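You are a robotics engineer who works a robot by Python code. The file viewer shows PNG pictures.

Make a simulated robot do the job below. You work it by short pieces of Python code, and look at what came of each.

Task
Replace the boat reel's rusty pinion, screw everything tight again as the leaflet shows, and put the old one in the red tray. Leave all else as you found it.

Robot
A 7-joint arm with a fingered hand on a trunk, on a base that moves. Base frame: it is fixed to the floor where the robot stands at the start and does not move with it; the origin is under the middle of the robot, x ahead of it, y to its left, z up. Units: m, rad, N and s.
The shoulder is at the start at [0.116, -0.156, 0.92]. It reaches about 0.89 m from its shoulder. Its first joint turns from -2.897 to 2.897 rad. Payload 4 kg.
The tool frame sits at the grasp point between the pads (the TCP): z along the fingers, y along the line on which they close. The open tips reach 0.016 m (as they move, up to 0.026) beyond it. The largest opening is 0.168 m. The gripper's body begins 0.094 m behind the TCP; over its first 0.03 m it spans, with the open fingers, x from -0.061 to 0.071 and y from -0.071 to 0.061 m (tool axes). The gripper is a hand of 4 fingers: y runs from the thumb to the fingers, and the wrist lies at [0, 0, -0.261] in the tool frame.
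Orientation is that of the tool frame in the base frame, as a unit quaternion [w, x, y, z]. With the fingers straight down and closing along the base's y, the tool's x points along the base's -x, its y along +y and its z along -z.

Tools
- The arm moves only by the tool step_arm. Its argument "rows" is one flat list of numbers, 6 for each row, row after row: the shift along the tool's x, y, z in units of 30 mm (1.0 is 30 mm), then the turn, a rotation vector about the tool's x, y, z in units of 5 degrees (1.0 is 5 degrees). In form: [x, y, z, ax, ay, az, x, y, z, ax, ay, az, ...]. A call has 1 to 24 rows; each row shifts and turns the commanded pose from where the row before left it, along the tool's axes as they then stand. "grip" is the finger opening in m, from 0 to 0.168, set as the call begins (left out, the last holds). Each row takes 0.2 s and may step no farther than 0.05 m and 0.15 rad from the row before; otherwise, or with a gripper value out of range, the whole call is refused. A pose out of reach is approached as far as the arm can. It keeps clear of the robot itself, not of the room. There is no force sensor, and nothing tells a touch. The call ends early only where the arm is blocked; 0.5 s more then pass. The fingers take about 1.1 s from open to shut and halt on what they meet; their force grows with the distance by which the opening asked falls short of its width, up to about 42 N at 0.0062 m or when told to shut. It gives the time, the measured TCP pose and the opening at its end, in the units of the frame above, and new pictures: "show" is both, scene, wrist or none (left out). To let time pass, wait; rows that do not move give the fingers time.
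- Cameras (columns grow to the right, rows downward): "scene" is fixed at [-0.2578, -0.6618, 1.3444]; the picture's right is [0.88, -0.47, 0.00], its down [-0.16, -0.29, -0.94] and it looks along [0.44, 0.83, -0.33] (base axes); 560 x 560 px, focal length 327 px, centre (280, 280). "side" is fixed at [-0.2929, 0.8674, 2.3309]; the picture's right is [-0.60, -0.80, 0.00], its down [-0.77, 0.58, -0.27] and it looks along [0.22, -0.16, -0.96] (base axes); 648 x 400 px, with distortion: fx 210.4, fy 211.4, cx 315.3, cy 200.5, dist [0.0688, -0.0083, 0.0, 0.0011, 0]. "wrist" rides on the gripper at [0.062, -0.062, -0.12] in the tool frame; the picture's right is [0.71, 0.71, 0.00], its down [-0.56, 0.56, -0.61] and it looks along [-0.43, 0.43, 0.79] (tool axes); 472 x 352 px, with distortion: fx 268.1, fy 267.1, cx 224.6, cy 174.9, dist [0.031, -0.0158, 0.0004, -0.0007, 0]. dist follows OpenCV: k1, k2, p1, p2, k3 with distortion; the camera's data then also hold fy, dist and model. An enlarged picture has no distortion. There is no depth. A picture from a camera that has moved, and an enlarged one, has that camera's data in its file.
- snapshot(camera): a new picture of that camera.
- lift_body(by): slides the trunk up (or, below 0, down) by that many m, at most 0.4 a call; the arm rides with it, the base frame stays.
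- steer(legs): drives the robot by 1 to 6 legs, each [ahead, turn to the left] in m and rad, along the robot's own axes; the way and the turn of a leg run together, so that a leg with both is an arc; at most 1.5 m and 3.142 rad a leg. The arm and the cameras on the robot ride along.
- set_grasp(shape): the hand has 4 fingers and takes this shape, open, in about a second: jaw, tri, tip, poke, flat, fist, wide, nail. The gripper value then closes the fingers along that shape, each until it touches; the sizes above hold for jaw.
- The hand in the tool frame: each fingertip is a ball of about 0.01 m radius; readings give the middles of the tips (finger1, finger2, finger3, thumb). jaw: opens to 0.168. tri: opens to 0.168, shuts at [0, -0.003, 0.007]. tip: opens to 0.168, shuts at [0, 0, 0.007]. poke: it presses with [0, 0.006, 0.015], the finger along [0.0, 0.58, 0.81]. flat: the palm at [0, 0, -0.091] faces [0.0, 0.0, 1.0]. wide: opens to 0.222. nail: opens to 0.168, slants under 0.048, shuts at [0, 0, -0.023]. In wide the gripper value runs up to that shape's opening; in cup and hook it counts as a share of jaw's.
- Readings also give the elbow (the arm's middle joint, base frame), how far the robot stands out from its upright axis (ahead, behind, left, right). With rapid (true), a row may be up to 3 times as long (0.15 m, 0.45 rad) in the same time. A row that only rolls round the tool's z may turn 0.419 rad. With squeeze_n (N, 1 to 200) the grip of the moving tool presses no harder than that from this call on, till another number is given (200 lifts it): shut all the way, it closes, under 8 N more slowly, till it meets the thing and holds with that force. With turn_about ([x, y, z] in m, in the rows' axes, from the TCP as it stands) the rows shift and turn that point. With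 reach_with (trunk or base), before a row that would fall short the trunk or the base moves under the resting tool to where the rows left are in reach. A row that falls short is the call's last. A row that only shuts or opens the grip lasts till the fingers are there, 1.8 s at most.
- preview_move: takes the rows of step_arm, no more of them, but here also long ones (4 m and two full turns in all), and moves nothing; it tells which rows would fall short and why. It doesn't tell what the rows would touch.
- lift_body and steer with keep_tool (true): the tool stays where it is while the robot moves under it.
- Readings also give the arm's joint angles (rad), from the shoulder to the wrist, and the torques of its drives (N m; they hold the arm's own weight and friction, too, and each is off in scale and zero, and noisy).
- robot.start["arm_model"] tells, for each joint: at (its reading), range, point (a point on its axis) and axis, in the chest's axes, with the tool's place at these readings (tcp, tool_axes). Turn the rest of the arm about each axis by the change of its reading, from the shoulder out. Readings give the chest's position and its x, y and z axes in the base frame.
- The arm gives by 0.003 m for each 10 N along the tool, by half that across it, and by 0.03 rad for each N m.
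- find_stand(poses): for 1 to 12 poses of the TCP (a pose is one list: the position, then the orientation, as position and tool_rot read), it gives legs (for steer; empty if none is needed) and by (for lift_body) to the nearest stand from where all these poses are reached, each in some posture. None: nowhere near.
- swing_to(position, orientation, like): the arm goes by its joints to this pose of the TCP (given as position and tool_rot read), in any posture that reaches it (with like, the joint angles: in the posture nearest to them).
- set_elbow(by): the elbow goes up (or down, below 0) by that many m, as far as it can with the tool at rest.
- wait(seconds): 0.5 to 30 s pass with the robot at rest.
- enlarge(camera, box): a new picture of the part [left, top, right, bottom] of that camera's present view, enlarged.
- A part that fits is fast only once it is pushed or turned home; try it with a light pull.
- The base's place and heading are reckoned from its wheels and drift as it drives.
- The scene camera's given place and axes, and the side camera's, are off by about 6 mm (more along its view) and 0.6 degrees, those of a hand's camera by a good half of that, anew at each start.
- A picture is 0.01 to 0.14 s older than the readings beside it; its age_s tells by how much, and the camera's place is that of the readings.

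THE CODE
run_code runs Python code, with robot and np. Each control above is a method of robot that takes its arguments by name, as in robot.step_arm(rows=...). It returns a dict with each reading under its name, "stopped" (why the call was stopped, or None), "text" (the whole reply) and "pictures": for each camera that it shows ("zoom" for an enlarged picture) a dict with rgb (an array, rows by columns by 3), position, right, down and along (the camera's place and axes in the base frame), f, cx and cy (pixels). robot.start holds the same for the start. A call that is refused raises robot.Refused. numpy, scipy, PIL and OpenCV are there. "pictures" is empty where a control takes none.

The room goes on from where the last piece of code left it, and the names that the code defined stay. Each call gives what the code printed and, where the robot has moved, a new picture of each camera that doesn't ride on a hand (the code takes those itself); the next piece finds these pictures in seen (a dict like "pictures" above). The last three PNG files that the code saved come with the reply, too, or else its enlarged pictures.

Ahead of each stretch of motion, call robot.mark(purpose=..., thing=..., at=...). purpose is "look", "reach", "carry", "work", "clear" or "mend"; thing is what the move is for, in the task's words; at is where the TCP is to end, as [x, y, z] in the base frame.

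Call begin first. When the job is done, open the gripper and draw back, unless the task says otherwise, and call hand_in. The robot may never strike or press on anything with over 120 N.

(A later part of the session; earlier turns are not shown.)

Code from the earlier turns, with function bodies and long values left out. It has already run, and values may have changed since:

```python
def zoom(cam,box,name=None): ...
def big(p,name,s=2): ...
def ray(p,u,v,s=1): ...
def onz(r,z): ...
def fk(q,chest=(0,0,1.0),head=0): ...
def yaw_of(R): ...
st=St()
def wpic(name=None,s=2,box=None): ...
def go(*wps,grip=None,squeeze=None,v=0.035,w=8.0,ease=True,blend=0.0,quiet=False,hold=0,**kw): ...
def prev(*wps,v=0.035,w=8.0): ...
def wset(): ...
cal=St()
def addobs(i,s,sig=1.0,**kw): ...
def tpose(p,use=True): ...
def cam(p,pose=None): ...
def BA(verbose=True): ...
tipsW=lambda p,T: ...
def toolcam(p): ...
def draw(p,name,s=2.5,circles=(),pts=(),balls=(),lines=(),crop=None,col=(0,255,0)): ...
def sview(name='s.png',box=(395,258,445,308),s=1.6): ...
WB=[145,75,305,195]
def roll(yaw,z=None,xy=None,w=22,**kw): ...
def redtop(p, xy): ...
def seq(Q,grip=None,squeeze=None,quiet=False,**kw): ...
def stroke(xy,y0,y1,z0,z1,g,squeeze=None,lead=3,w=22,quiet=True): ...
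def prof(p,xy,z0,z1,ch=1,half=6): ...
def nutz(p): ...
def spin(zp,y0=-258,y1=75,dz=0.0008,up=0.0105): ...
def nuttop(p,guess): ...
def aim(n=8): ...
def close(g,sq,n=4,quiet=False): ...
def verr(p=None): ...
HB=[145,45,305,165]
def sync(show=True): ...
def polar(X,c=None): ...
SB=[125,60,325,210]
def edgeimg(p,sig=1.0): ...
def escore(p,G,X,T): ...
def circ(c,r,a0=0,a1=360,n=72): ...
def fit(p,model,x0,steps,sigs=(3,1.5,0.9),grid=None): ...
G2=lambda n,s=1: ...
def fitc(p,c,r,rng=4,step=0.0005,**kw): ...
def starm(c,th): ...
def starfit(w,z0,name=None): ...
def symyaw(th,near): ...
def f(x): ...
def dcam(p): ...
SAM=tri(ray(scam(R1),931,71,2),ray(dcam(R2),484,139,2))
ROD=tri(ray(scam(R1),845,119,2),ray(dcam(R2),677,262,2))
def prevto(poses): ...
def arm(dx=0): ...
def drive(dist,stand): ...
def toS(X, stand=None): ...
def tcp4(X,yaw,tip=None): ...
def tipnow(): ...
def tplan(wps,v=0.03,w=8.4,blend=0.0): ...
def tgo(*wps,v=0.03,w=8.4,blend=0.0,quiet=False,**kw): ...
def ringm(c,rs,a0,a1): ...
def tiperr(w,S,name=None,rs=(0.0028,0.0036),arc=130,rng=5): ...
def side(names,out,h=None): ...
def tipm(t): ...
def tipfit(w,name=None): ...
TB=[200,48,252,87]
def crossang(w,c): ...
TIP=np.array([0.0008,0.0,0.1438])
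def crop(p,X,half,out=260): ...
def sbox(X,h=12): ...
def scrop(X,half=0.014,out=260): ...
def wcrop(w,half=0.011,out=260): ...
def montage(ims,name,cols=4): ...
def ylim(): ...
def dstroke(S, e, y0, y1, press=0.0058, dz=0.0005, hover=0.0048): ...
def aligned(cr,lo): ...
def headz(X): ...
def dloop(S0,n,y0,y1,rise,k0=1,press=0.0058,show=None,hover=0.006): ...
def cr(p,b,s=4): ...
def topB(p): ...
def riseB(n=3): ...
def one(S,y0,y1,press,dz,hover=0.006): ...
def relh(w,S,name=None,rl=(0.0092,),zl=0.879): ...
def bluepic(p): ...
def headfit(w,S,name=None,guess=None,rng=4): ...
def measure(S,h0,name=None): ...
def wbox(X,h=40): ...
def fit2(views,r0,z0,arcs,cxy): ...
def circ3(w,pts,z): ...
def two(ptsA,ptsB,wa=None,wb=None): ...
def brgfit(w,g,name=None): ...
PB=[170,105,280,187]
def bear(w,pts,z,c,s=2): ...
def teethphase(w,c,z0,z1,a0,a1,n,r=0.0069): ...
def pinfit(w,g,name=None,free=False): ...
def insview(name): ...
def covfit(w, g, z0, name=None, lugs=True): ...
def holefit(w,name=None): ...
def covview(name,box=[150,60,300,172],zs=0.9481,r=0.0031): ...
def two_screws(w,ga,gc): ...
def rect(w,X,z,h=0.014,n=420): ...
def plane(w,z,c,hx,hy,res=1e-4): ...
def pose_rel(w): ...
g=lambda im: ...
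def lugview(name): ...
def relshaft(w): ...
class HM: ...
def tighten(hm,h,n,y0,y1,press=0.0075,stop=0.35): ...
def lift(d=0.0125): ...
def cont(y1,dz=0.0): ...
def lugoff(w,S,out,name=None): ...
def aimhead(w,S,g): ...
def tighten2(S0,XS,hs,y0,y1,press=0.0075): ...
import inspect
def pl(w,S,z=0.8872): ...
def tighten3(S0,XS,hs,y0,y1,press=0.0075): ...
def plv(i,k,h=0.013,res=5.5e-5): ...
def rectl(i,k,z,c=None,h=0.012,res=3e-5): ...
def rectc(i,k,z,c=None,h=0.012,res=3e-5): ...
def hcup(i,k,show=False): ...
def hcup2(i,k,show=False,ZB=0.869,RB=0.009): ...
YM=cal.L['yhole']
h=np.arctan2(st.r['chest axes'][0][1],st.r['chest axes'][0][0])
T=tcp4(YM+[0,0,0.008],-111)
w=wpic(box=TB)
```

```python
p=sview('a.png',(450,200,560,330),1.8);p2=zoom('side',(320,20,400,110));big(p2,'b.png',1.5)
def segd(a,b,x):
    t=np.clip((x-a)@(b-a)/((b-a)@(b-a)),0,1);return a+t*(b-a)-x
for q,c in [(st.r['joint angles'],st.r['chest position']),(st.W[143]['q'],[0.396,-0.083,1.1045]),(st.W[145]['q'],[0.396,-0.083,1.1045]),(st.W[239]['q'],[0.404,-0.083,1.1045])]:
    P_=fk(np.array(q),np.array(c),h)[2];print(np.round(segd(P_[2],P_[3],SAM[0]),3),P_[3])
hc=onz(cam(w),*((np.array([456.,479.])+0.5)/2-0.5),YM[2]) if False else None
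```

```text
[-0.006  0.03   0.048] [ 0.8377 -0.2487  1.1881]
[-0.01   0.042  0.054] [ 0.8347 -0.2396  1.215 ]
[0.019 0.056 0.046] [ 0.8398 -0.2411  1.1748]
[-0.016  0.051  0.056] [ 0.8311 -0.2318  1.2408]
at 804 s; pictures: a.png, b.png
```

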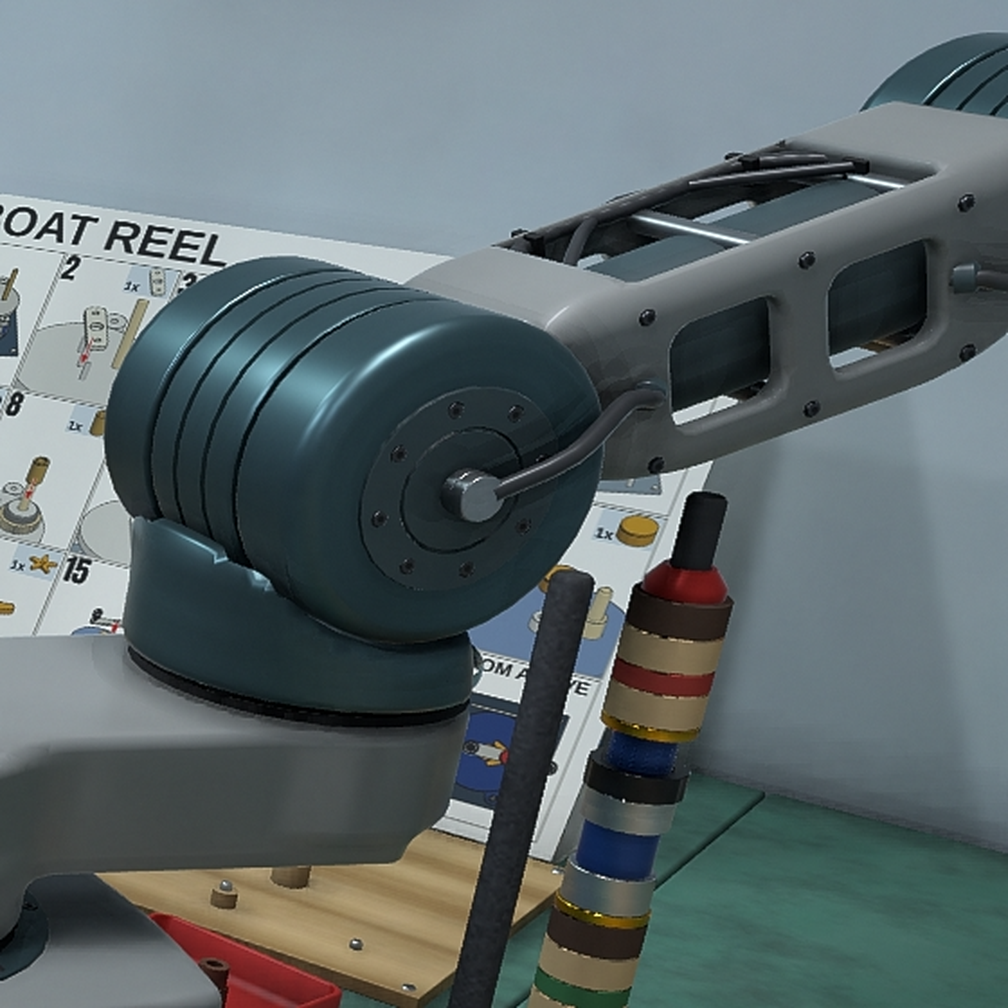

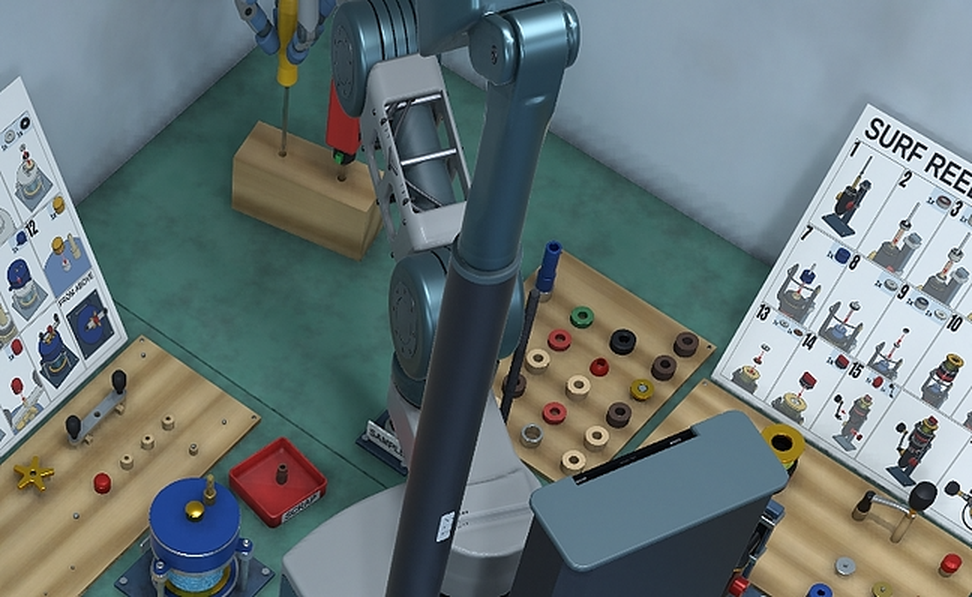

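```python
am=robot.start['arm_model'];print([j['range'] for j in am['joints']] if isinstance(am,dict) and 'joints' in am else am)
q=np.array(st.r['joint angles'])
for a in (-0.2,0,0.1,0.2,0.246,0.3,0.4,0.6,0.9):
    q2=q.copy();q2[3]=a;P_=fk(q2,np.array(st.r['chest position']),h)[2];print(a,np.linalg.norm(P_[5]-P_[2]).round(4))
hc=onz(ray(cam(w),(456.5)/2-0.5,(479.5)/2-0.5),YM[2]);print(hc,hc-YM);t,R=tpose(w);print('tip',t+R@TIP)
print(st.r['text'])
```

```text
{'at': [1.2247, -0.99239, -0.32463, 1.89525, -0.51086, 1.57097, -1.29224], 'range': [[-2.86234, 2.86234], [-2.35619, 2.35619], [-1.46608, 2.05949], [0.03491, 2.56563], [-1.46608, 1.46608], [-2.00713, 2.00713], [-3.00197, 3.00197]], 'point': [[0.06, 0.0, -0.1597], [0.1163, -0.1561, -0.0797], [0.1163, -0.1561, 0.0001], [0.0681, -0.1447, 0.2601], [0.2739, -0.1934, 0.2961], [0.3459, -0.1728, 0.2961], [0.3459, -0.1728, 0.2261]], 'axis': [[0.0, 0.0, -1.0], [0.0, 0.0, -1.0], [0.2303, 0.9731, 0.0], [0.2303, 0.9731, 0.0], [0.0001, -0.0001, -1.0], [-0.275, 0.9614, -0.0001], [0.0, -0.0001, -1.0]], 'slides': [False, False, False, False, False, False, False], 'tcp': [0.3459, -0.1728, 0.0353], 'tool_axes': [[-1.0, 0.0, 0.0], [0.0, 1.0, -0.0001], [0.0, -0.0001, -1.0]]}
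-0.2 0.5387
0 0.5486
0.1 0.5515
0.2 0.553
0.246 0.5533
0.3 0.5532
0.4 0.552
0.6 0.5454
0.9 0.5254
[ 1.0974 -0.3425  0.8713] [ 0.0022 -0.0001 -0.    ]
tip [ 1.0949 -0.3411  0.8779]
clock: 804.1
position: [1.0958, -0.341, 1.0207]
tool_rot: [0.001, 0.823, 0.567, 0.0]
grip_width: 0.0281
shape: jaw
fingertips: [[0.0198, 0.0004, 0.0058], [-0.0002, 0.0192, 0.0059], [-0.0192, 0.0006, 0.0055], [-0.0002, -0.0212, 0.0047]]
joint angles: [0.215, -0.068, 1.119, 0.246, -0.009, 1.777, 0.024]
joint torques: [0.73, -0.11, -19.78, -6.65, -0.09, -0.04, 0.1]
elbow: [0.8389, -0.248, 1.1888]
joints allow a turn about the tool's z of: [0.0, 0.0]
trunk travel left (down, up): [-0.588, 0.002]
robot x, y, heading: [0.3918, -0.0844, -0.202]
stands out: [0.812, 0.264, 0.267, 0.267]
chest position: [0.3907, -0.0835, 1.1059]
chest axes: [[0.9801, -0.1987, -0.0002], [0.1987, 0.9801, 0.0002], [0.0001, -0.0002, 1.0]]
at 804 s; pictures: none, as the robot has not moved
```

```python
def clr():
    P_=fk(np.array(st.r['joint angles']),np.array(st.r['chest position']),h)[2];print('sample gap',np.round(segd(P_[2],P_[3],SAM[0]),3),'J2-rod %.3f'%np.linalg.norm(P_[2][:2]-ROD[0][:2]))
HX=np.array([1.0980,-0.3436])
seq([[1.0962,-0.3430,1.0195,-111],[1.0972,-0.3434,1.015,-111],[HX[0],HX[1],1.010,-111],[HX[0],HX[1],1.007,-111]]);clr()
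w=wpic('a.png',2,box=TB)
```

```text
t805.5 p [ 1.0995 -0.3447  1.0067] err mm [ 1.5 -1.1 -0.3] yaw -110.9 rerr deg [0.   0.   0.13] grip 0.0281 
   q [0.164, 0.003, 1.103, 0.325, -0.014, 1.714, 0.009] tau [0.06, 0.24, -19.21, -6.93, -0.08, -0.04, 0.08] chest [0.3921, -0.0834, 1.1043]
sample gap [-0.003  0.037  0.048] J2-rod 0.103
at 806 s; pictures: scene, side, a.png
```

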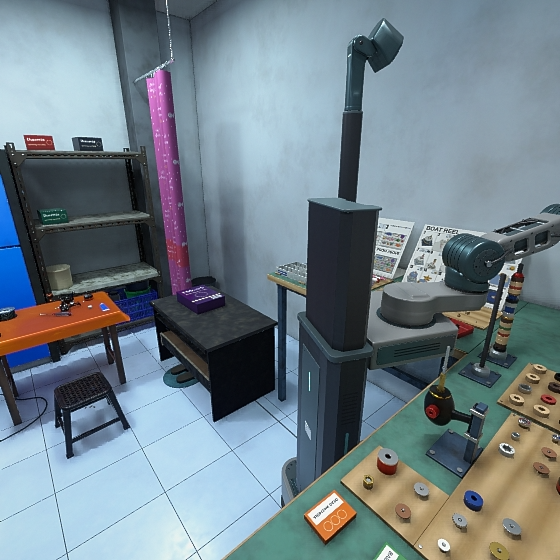

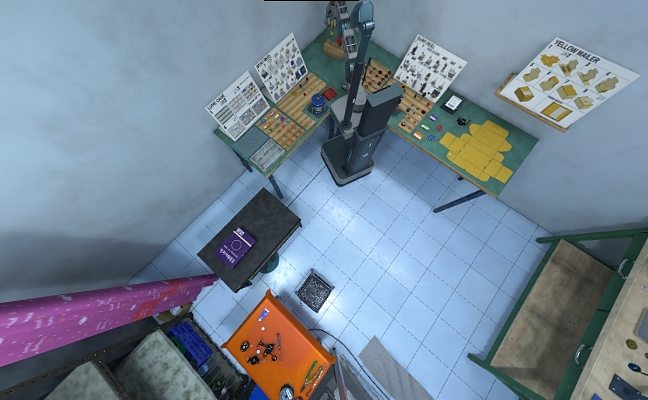

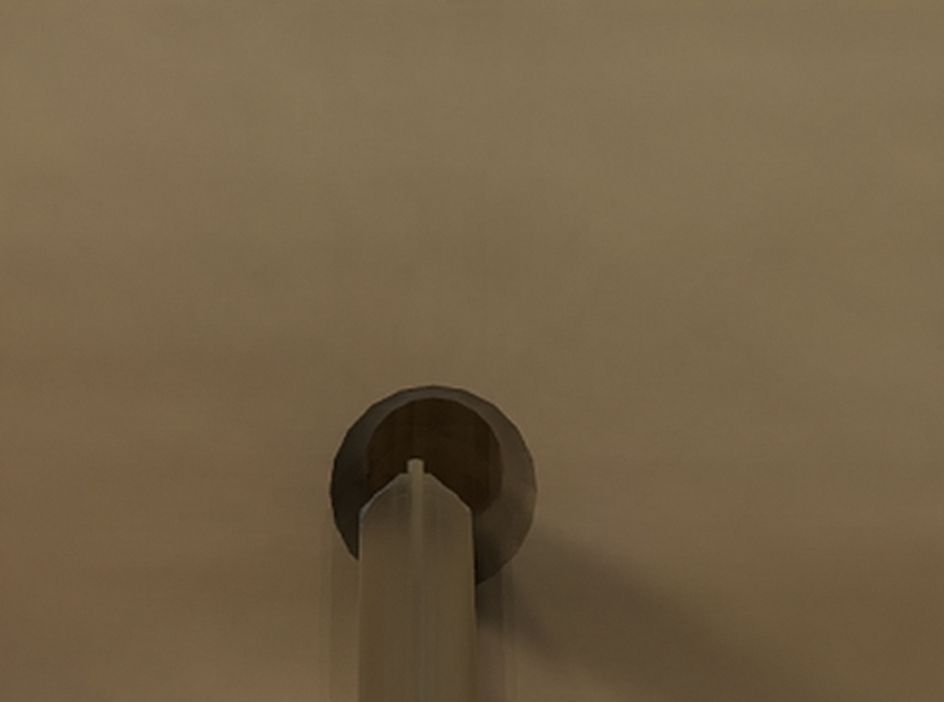

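```python
HX=HX+[0.0005,0.0007]
go((HX[0],HX[1],0.978,-111),v=0.012);clr();w=wpic('a.png',2,box=(170,30,290,120))
```

```text
t806.7 p [ 1.099  -0.3431  0.977 ] err mm [ 0.5 -0.2 -1. ] yaw -110.9 rerr deg [0.   0.   0.13] grip 0.0281 
   q [0.162, 0.005, 0.997, 0.623, -0.003, 1.522, -0.002] tau [0.73, 0.04, -19.64, -7.35, 0.05, 0.08, -0.01] chest [0.3922, -0.0833, 1.1042]
sample gap [-0.012  0.04   0.055] J2-rod 0.104
at 807 s; pictures: scene, side, a.png
```

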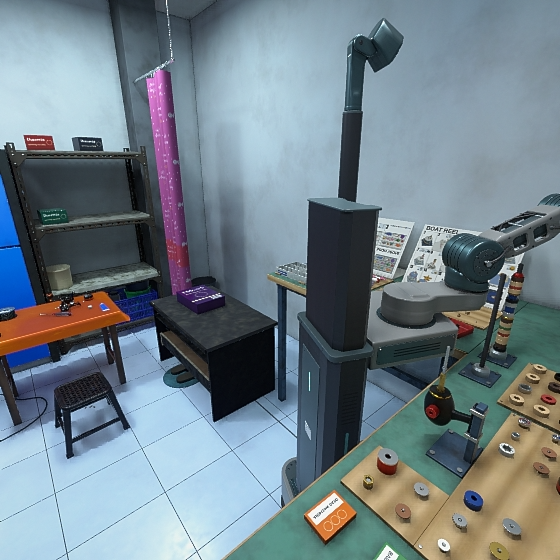

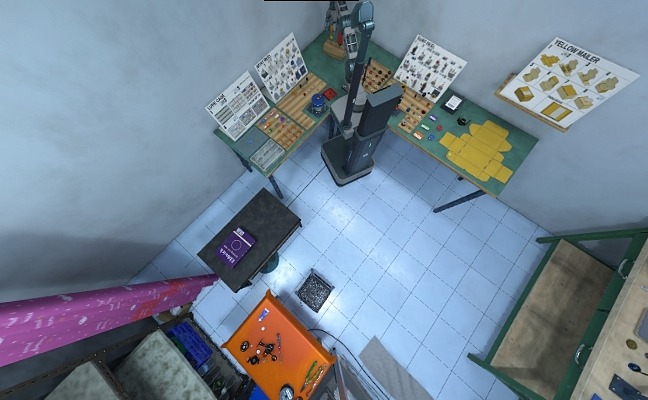

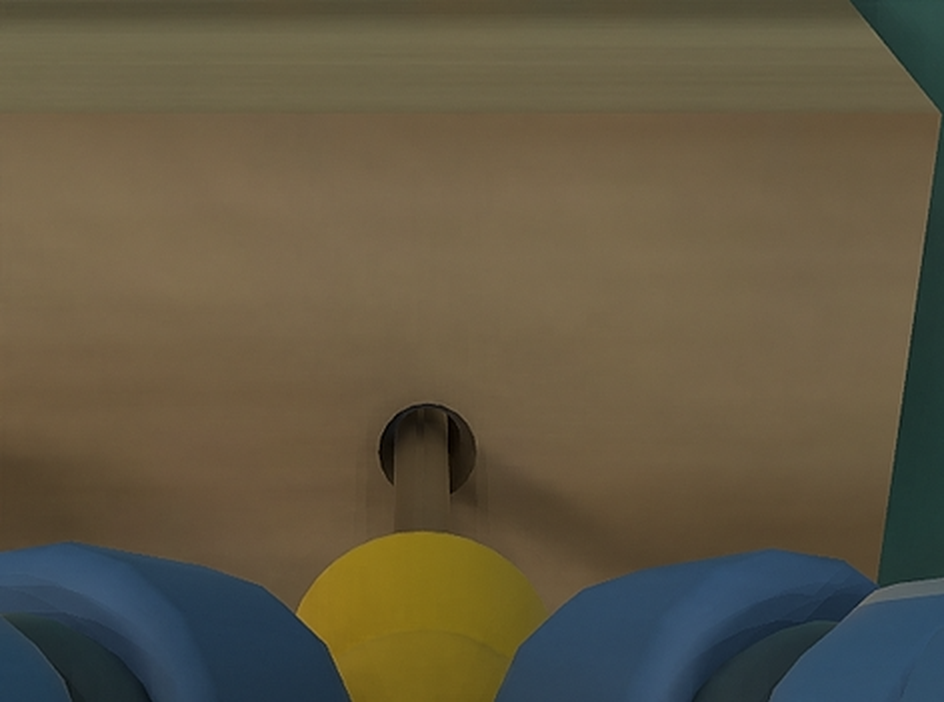

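```python
go((HX[0]+0.0003,HX[1]+0.0001,0.953,-111),v=0.012);clr()
robot.mark(purpose='clear',thing='screwdriver',at=[1.066,-0.28,1.035])
close(0.045,None,n=3);w=wpic('a.png',2);big(st.W[146],'b.png',2)
```

```text
t808.0 p [ 1.0985 -0.3422  0.954 ] err mm [-0.3  0.6  1. ] yaw -110.9 rerr deg [-0.09 -0.06  0.13] grip 0.0281 
   q [0.161, 0.003, 0.99, 0.716, 0.012, 1.435, -0.012] tau [0.81, -0.03, -19.31, -6.79, -0.04, 0.09, 0.07] chest [0.3921, -0.0833, 1.1042]
sample gap [-0.013  0.041  0.056] J2-rod 0.104
t809.4 p [ 1.0986 -0.3423  0.9539] err mm [-0.2  0.5  0.9] yaw -110.9 rerr deg [0.   0.   0.13] grip 0.0469 
   q [0.161, 0.002, 0.993, 0.71, 0.014, 1.438, -0.016] tau [0.47, -0.14, -19.05, -7.1, 0.07, 0.0, 0.0] chest [0.3921, -0.0833, 1.1042]
   tips [[0.0323, 0.0, 0.0065], [0.0001, 0.0327, 0.0074], [-0.0323, -0.0004, 0.0066], [-0.0002, -0.0324, 0.006]]
at 809 s; pictures: scene, side, a.png, b.png
```

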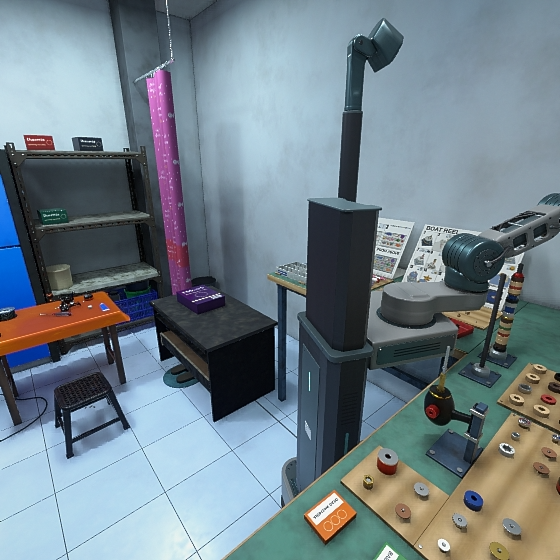

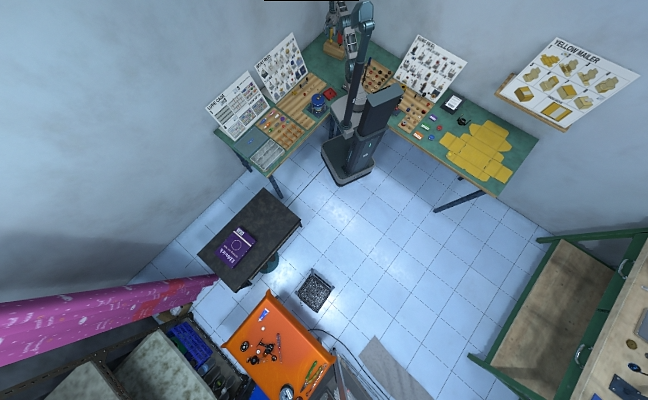

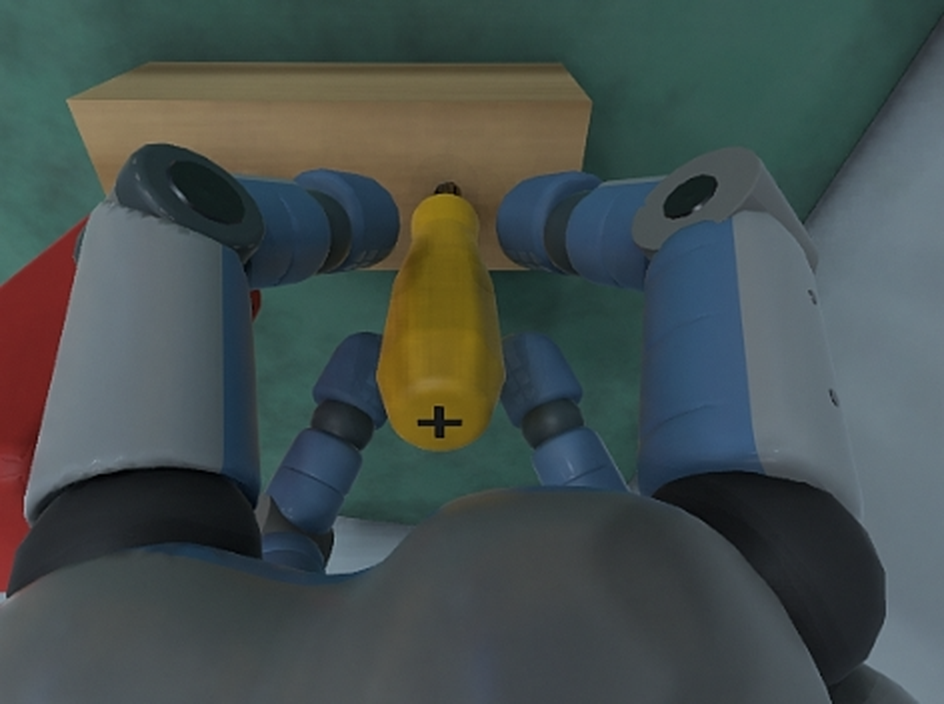

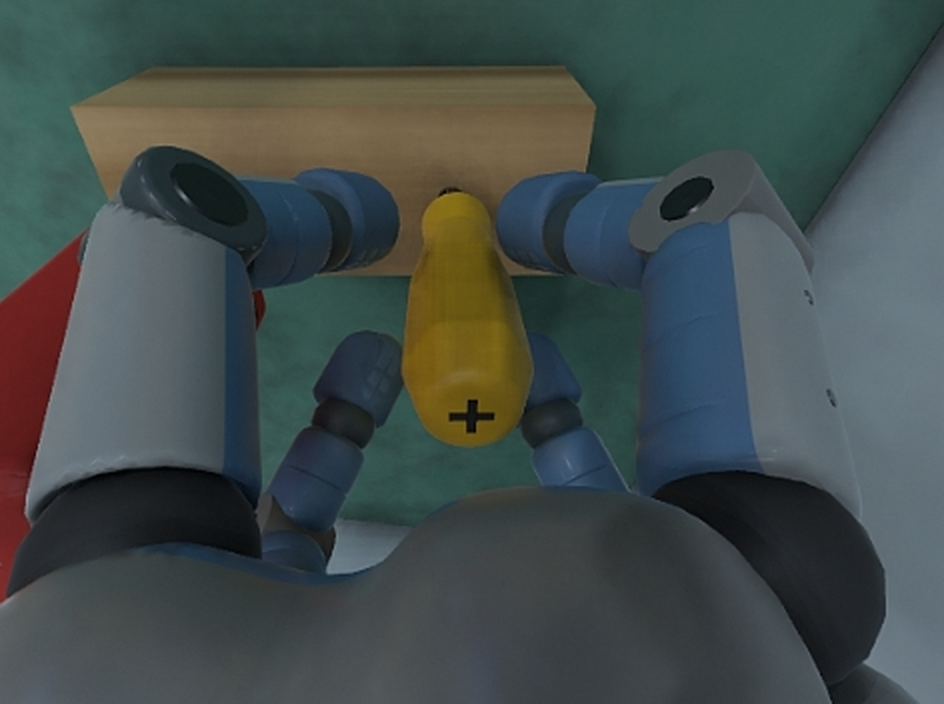

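```python
go((1.0945,-0.3405,0.998,-111),(1.0915,-0.338,1.018,-111),(1.066,-0.28,1.033,-111),v=0.025,blend=0.006);clr();arm()
w=wpic('a.png',2);p2=zoom('side',(310,5,370,65));big(p2,'b.png',1.2)
```

```text
t811.3 p [ 1.0665 -0.2801  1.0334] err mm [ 0.5 -0.1  0.4] yaw -110.9 rerr deg [0.   0.   0.13] grip 0.0469 
   q [0.105, -0.023, 0.654, 1.028, 0.023, 1.459, 0.061] tau [0.76, 0.43, -16.98, -6.94, -0.08, 0.12, 0.06] chest [0.3923, -0.0834, 1.1042]
sample gap [-0.045  0.067  0.062] J2-rod 0.113
J2 [ 0.6094 -0.1451  1.1043] elbow [ 0.79   -0.1975  1.2905] wrist [ 1.0667 -0.2795  1.2945] J2-rod 0.114 J2-sample 0.122
at 811 s; pictures: scene, side, a.png, b.png
```

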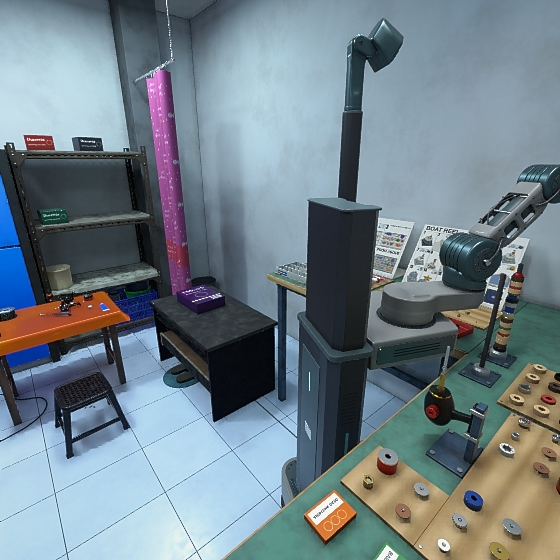

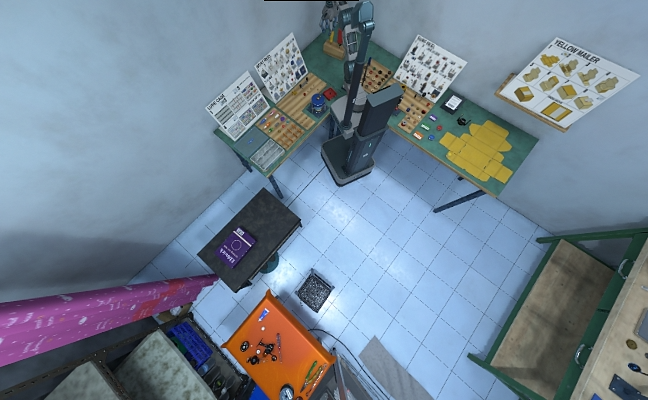

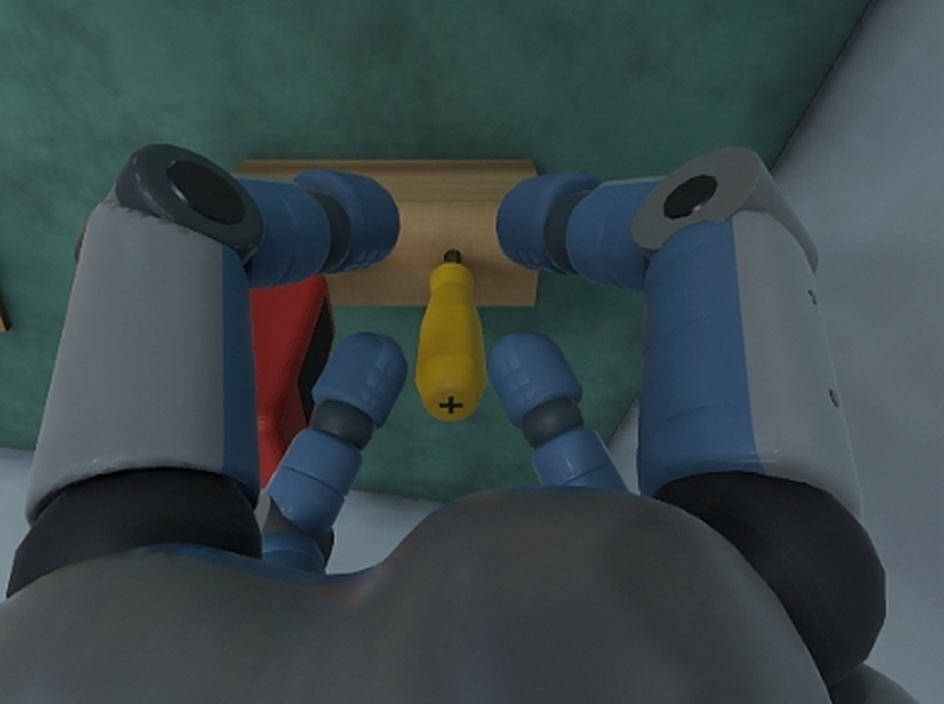

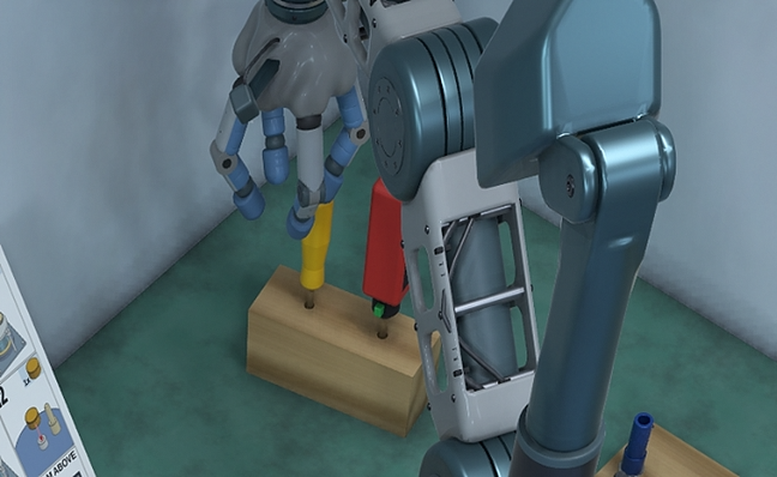

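```python
robot.mark(purpose='reach',thing='star drag',at=[0.9228,0.1768,0.826])
drive(-0.151,9);cal.off[9]=np.zeros(3);st.yaw=float(round(yaw_of(st.R)));print(st.yaw,st.p)
go((0.90,-0.12,1.02,-115),(0.905,0.12,0.95,-123),grip=0.07,blend=0.03);arm()
w=wpic('a.png',2.5);print(w['id'],{k:np.round(v,4).tolist() for k,v in cal.L.items()})
```

```text
yaw change 0.0 heading -0.202 [0.2437, -0.055, -0.201] [0.2436, -0.0527, 1.1037] [0.9803, -0.1977, -0.0003]
aim - record mm [-0.5 -0.5  1.1]
t813.1 p [ 0.9187 -0.2474  1.033 ] err mm [ 0.5  0.5 -1.1] yaw -110.9 rerr deg [0.   0.   0.13] grip 0.0469 
   q [0.103, -0.023, 0.654, 1.025, 0.017, 1.461, 0.065] tau [0.77, 0.0, -16.69, -7.34, 0.13, 0.1, -0.01] chest [0.2436, -0.0527, 1.1037]
-111.0 [ 0.9182 -0.2479  1.0341]
t816.0 p [0.9034 0.1185 0.9479] err mm [-1.6 -1.5 -2.1] yaw -122.9 rerr deg [-0.05  0.1   0.13] grip 0.0712 
   q [-0.391, -0.143, 0.654, 1.332, 0.005, 1.157, 0.902] tau [0.78, 0.21, -16.26, -6.56, -0.07, -0.1, 0.1] chest [0.2434, -0.0526, 1.1037]
J2 [ 0.4651 -0.0328  1.1038] elbow [0.6427 0.029  1.29  ] wrist [0.904  0.1196 1.2074] J2-rod 0.245 J2-sample 0.305
320 {'boltFR': [0.6459, 0.0309, 0.8111], 'scrA': [0.6436, 0.0662, 0.8873], 'scrB': [0.68, 0.1641, 0.8863], 'knob1': [0.6889, 0.121, 0.9659], 'knob2': [0.7073, 0.0346, 0.9657], 'nut': [0.6981, 0.078, 0.9515], 'pinN': [0.851, -0.0641, 0.8341], 'pegB': [0.8391, -0.0066, 0.8209], 'h3': [0.8898, -0.0058, 0.8213], 'h2': [0.8817, 0.0326, 0.821], 'pinCap': [0.851, 0.1662, 0.8115], 'bs1': [0.835, -0.099, 0.8101], 'sp1': [0.7922, 0.2132, 0.8121], 'sp2': [0.782, 0.2614, 0.8115], 'scrC': [0.7528, 0.0893, 0.8873], 'h1': [0.8736, 0.0707, 0.8208], 'pegS': [0.923, 0.1783, 0.8198], 'boltBR': [0.7651, 0.0562, 0.8109], 'pinNut': [0.9978, -0.0473, 0.8097], 'bs2': [1.0181, -0.0605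, 0.8086], 'shaft': [0.6981, 0.078, 0.948], 'stC': [0.7034, 0.0534, 0.9339], 'stD': [0.6759, 0.0654, 0.9332], 'stE': [0.6794, 0.0951, 0.9331], 'cap': [0.6932, 0.1038, 0.923], 'yhole': [1.0951, -0.3425, 0.8713], 'bc1': [0.9555, -0.368, 0.87], 'bc0': [0.9554, -0.3683, 0.7991], 'ytop': [1.0923, -0.3411, 0.9976], 'bc4': [1.1294, -0.289, 0.7988], 'bc5': [1.1293, -0.2892, 0.8679], 'spool': [0.6931, 0.1035, 0.909], 'brg': [0.6931, 0.1035, 0.9062], 'spr1': [0.6763, 0.0998, 0.8932], 'post1': [0.6765, 0.0999, 0.8929], 'spr2': [0.7096, 0.1071, 0.8938], 'post2': [0.7096, 0.1071, 0.8934], 'slv': [0.699, 0.0776, 0.9223]}
at 816 s; pictures: scene, side, a.png
```

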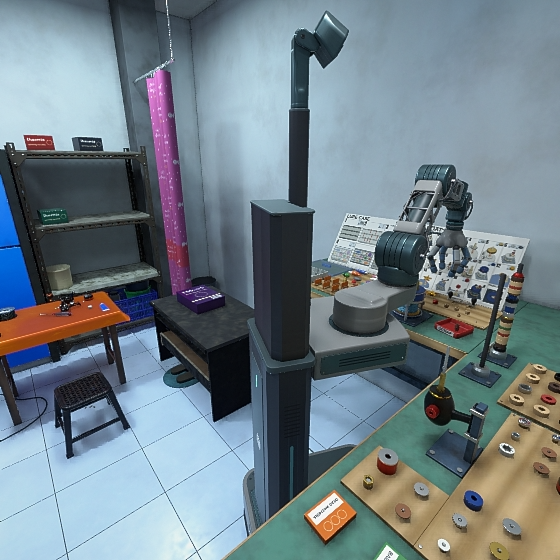

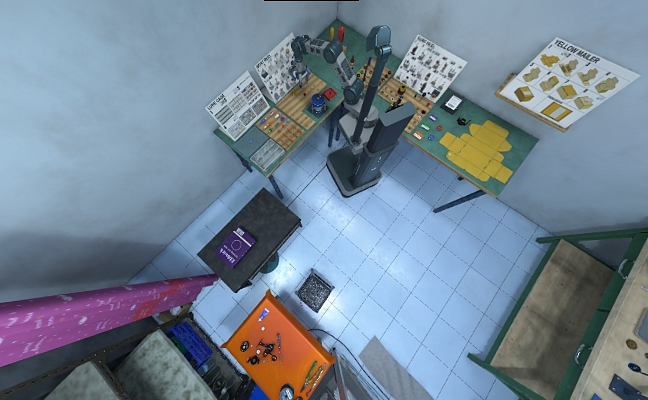

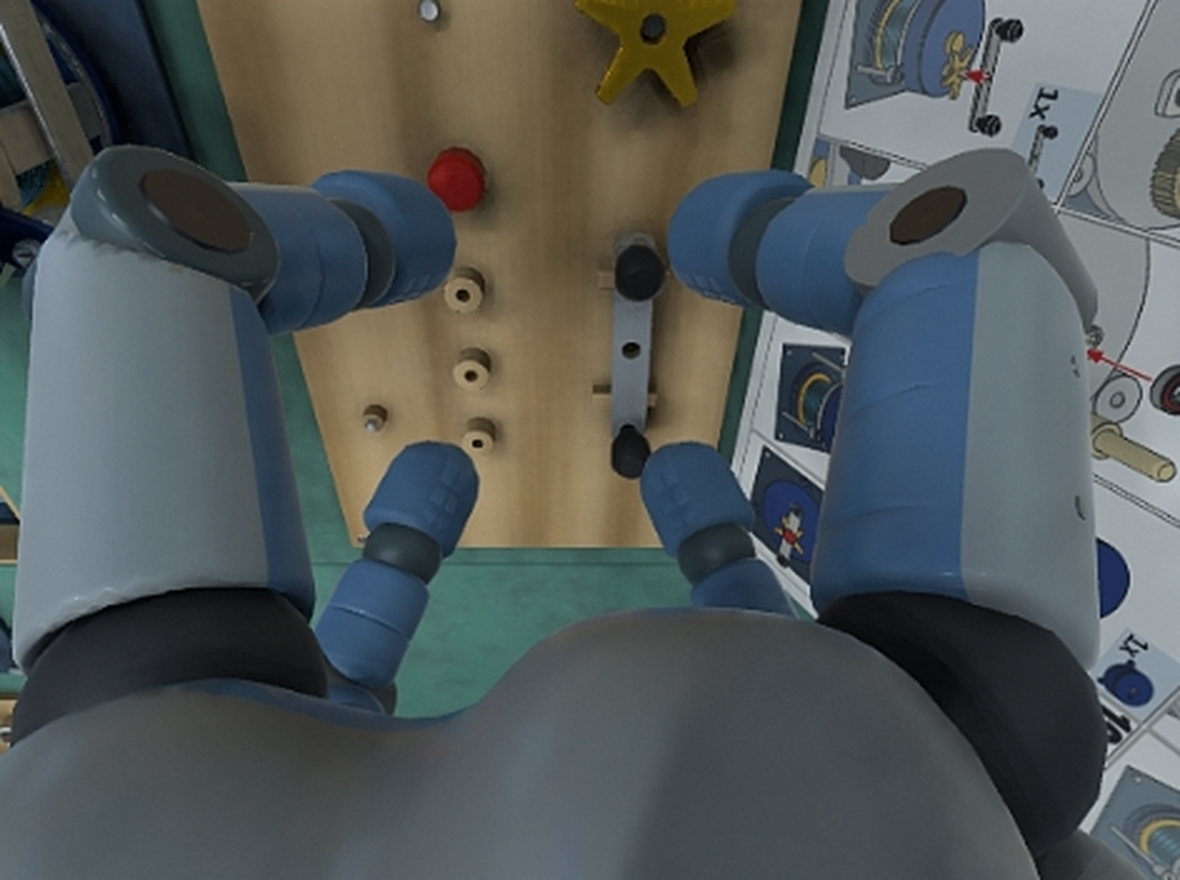

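```python
wa=wpic(box=(135,95,285,207));draw(cam(wa),'a.png',2.5,pts=[cal.L[k] for k in ('h1','h2','h3','pegB')])
wb=wpic(box=(155,0,305,112));draw(cam(wb),'b.png',2.5,pts=[cal.L[k] for k in ('pinCap','pegS')]);print(wa['id'],wb['id'],wa['rgb'].shape)
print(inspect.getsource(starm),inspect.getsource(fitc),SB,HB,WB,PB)
```

```text
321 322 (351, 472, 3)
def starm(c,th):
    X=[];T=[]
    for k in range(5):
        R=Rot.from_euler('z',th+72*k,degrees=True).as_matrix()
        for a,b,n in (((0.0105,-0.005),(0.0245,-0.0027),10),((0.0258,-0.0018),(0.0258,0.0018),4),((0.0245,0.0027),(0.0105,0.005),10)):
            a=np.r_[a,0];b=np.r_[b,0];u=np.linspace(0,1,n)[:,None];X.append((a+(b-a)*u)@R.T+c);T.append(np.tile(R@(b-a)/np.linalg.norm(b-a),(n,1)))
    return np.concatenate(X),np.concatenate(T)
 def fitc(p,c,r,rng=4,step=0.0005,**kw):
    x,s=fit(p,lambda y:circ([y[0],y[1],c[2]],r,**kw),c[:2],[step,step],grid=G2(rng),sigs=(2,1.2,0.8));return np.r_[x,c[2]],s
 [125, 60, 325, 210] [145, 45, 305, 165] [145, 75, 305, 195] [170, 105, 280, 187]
at 816 s; pictures: a.png, b.png
```

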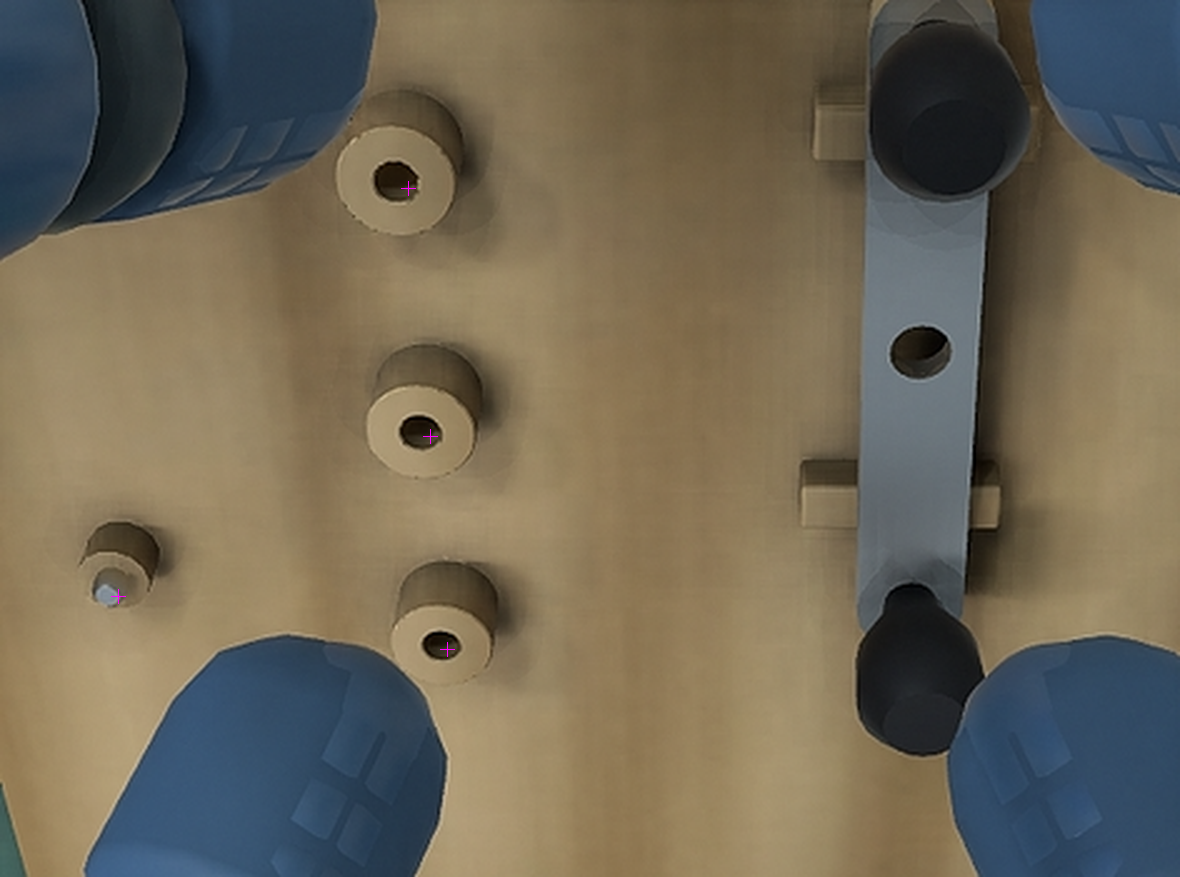

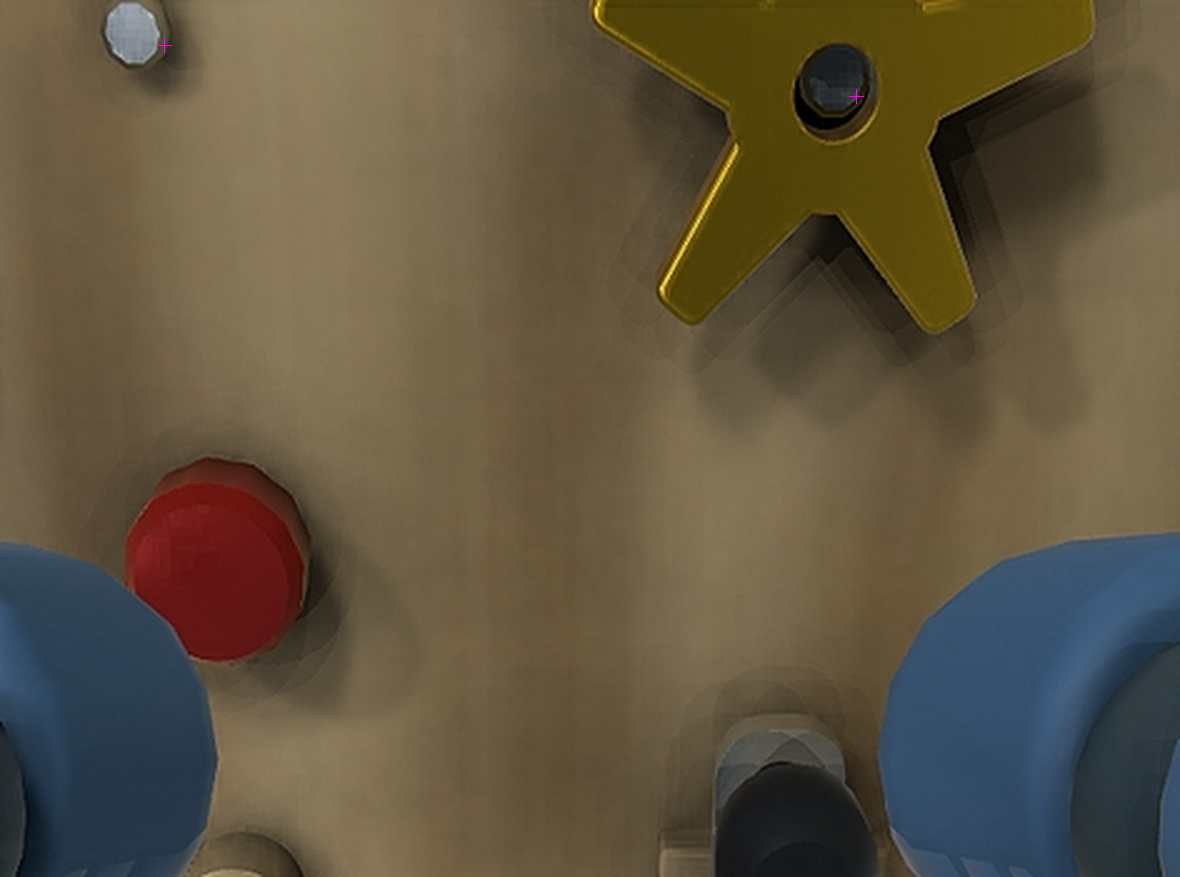

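```python
addobs(321,2.5,h1=(396,181),h2=(421,432),h3=(441,645),pegB=(106,595));addobs(322,2.5,pinCap=(131,33),pegS=(838,78))
BA(['pegS','shaft','h1'])
p=cam(wb);SX=onz(ray(p,(835.5)/2.5-0.5,(93.5)/2.5-0.5),0.823);print('star',SX,toS(SX))
NX=onz(ray(p,(215.5)/2.5-0.5,(575.5)/2.5-0.5),0.820);print('nut',NX)
p=cam(wa);print('hole',onz(ray(p,921.5/2.5-0.5,352.5/2.5-0.5),0.820),'k1',onz(ray(p,952.5/2.5-0.5,140.5/2.5-0.5),0.848))
```

```text
rms 0.48 he t [ 0.0607 -0.061  -0.1276] sd [0.32 0.34 0.93] rot deg [-0.15  0.21 -0.09] scene [ 0.0092  0.0062  0.0044 -0.0085 -0.0024  0.0021] off {1: array([0., 0., 0.]), 2: array([-0.0038, -0.0004,  0.0033]), 3: array([ 0.0007, -0.0003, -0.0028]), 4: array([0., 0., 0.]), 5: array([ 0.0008,  0.0002, -0.0041]), 6: array([0., 0., 0.]), 7: array([ 0.0017,  0.0015, -0.0034]), 8: array([0., 0., 0.]), 9: array([ 0.0018,  0.0007, -0.0083])}
  h1 [0.8739 0.0707 0.8205] [0.49 0.42 1.22]
  pegS [0.9235 0.1783 0.8193] [0.82 0.57 1.48]
  shaft [0.6981 0.0779 0.948 ] [0.26 0.24 0.89]
star [0.9231 0.1773 0.823 ] [0.9202 0.1784 0.823 ]
nut [0.8661 0.1147 0.82  ]
hole [0.9491 0.0595 0.82  ] k1 [0.9382 0.1033 0.848 ]
at 816 s; pictures: none, as the robot has not moved
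```

```python
S9=toS(SX)
go((S9[0]-0.002,S9[1]-0.008,0.89,-123),(S9[0],S9[1],0.852,-123),grip=0.066,blend=0.01,v=0.03)
w=wpic('b.png',2,box=SB);p=cam(w)
grid=[(a,b,c_) for a in range(24) for b in (-2,-1,0,1,2) for c_ in (-2,-1,0,1,2)]
x,s=fit(p,lambda y:starm(np.r_[y[1],y[2],0.823],y[0]),[0,SX[0],SX[1]],[3,0.0008,0.0008],grid=grid);print(x,s,toS(np.r_[x[1:],0.823]),symyaw(x[0]%72,-123))
draw(p,'a.png',2,lines=[starm(np.r_[x[1:],0.823],x[0])[0]],pts=[cal.L['pegS']])
```

```text
t817.5 p [0.9162 0.1779 0.8504] err mm [-4.  -0.5 -1.6] yaw -122.9 rerr deg [-0.05  0.1   0.13] grip 0.0655 
   q [-0.469, -0.141, 0.946, 1.168, 0.003, 1.03, 0.983] tau [0.85, -0.24, -18.5, -6.07, -0.11, -0.08, 0.0] chest [0.2434, -0.0525, 1.1037]
[27.9348  0.9232  0.1761] 1.0649271876293969 [0.9203 0.1773 0.823 ] -125.0652094497187
at 817 s; pictures: scene, side, b.png, a.png
```

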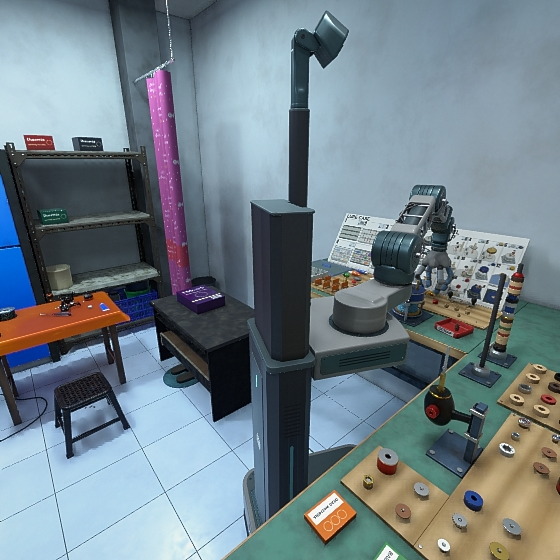

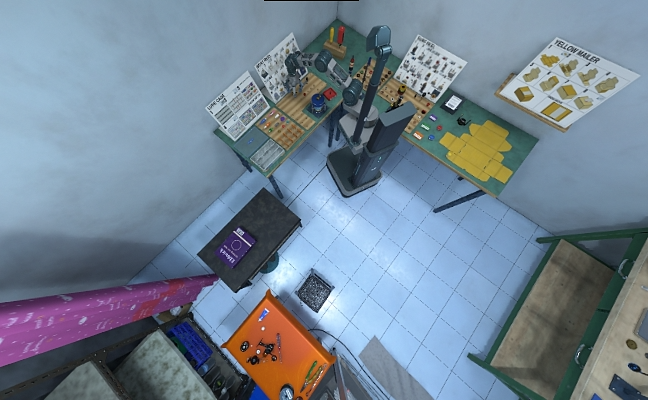

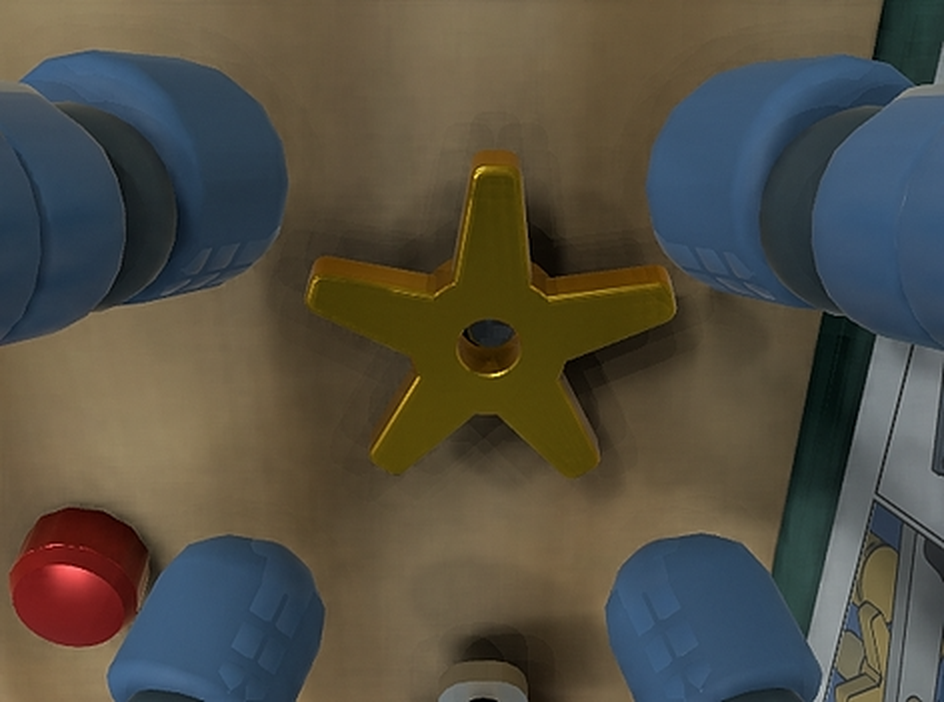

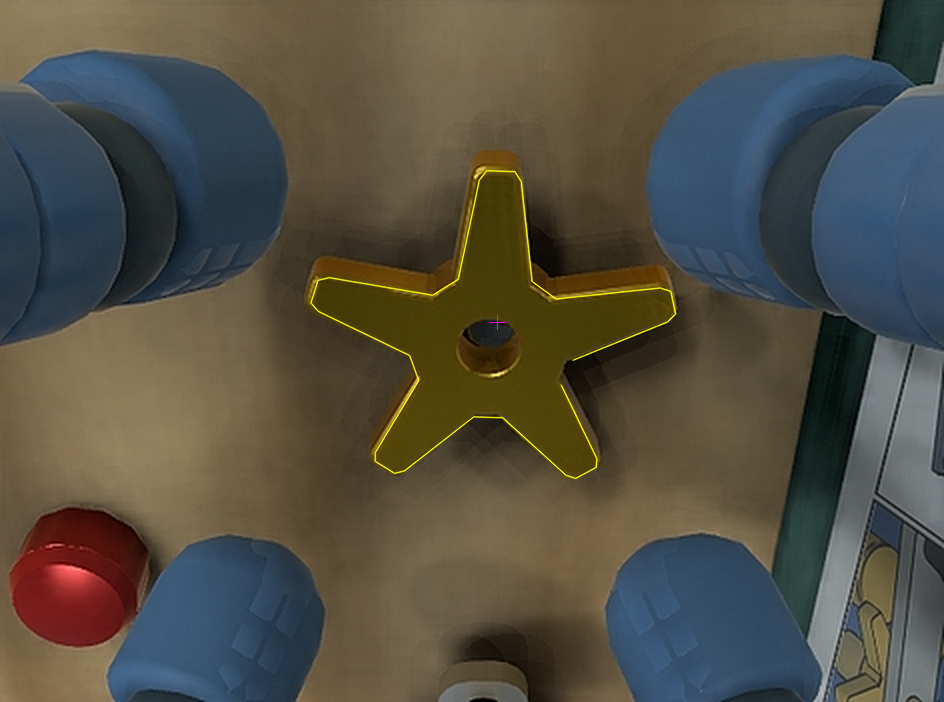

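```python
def starT(w,zt,th0=None,name=None):
    # star pose relative to the tool, from the wrist picture alone
    t,R=tpose(w);p=cam(w);zz=t[2]-zt
    grid=[(a,b,c_) for a in (range(24) if th0 is None else (-2,-1,0,1,2)) for b in (-3,-2,-1,0,1,2,3) for c_ in (-3,-2,-1,0,1,2,3)]
    x,s=fit(p,lambda y:starm(np.r_[y[1],y[2],zz],y[0]),[th0 or 0,t[0],t[1]],[3,0.0009,0.0009],grid=grid)
    x2,s2=fit(p,lambda y:starm(np.r_[y[1],y[2],y[3]],y[0]),np.r_[x,zz],[1,0.0003,0.0003,0.001],sigs=(1.5,0.9))
    if name: draw(p,name,2,lines=[starm(x2[1:],x2[0])[0]])
    print('ang %.1f'%(x[0]%72),'off',np.round((x[1:]-t[:2])*1e3,1),'s %.2f'%s,'| free z: off',np.round((x2[1:]-t)*1e3,1),'s %.2f'%s2);return x,x2,t
go((0.9212,0.1776,0.836,-125),(0.9212,0.1776,0.8277,-125),v=0.009)
w=wpic(box=SB);_=starT(w,0.0042,28,'a.png')
```

```text
t818.5 p [0.919  0.1773 0.8254] err mm [-2.2 -0.3 -2.3] yaw -124.6 rerr deg [-0.11  0.2   0.44] grip 0.0655 
   q [-0.473, -0.133, 1.004, 1.154, 0.002, 0.99, 1.009] tau [1.01, -0.25, -18.61, -6.47, 0.03, -0.06, 0.03] chest [0.2435, -0.0525, 1.1037]
ang 27.1 off [ 1.4 -0.4] s 1.00 | free z: off [ 1.1  0.1 -3.2] s 1.02
at 819 s; pictures: scene, side, a.png
```

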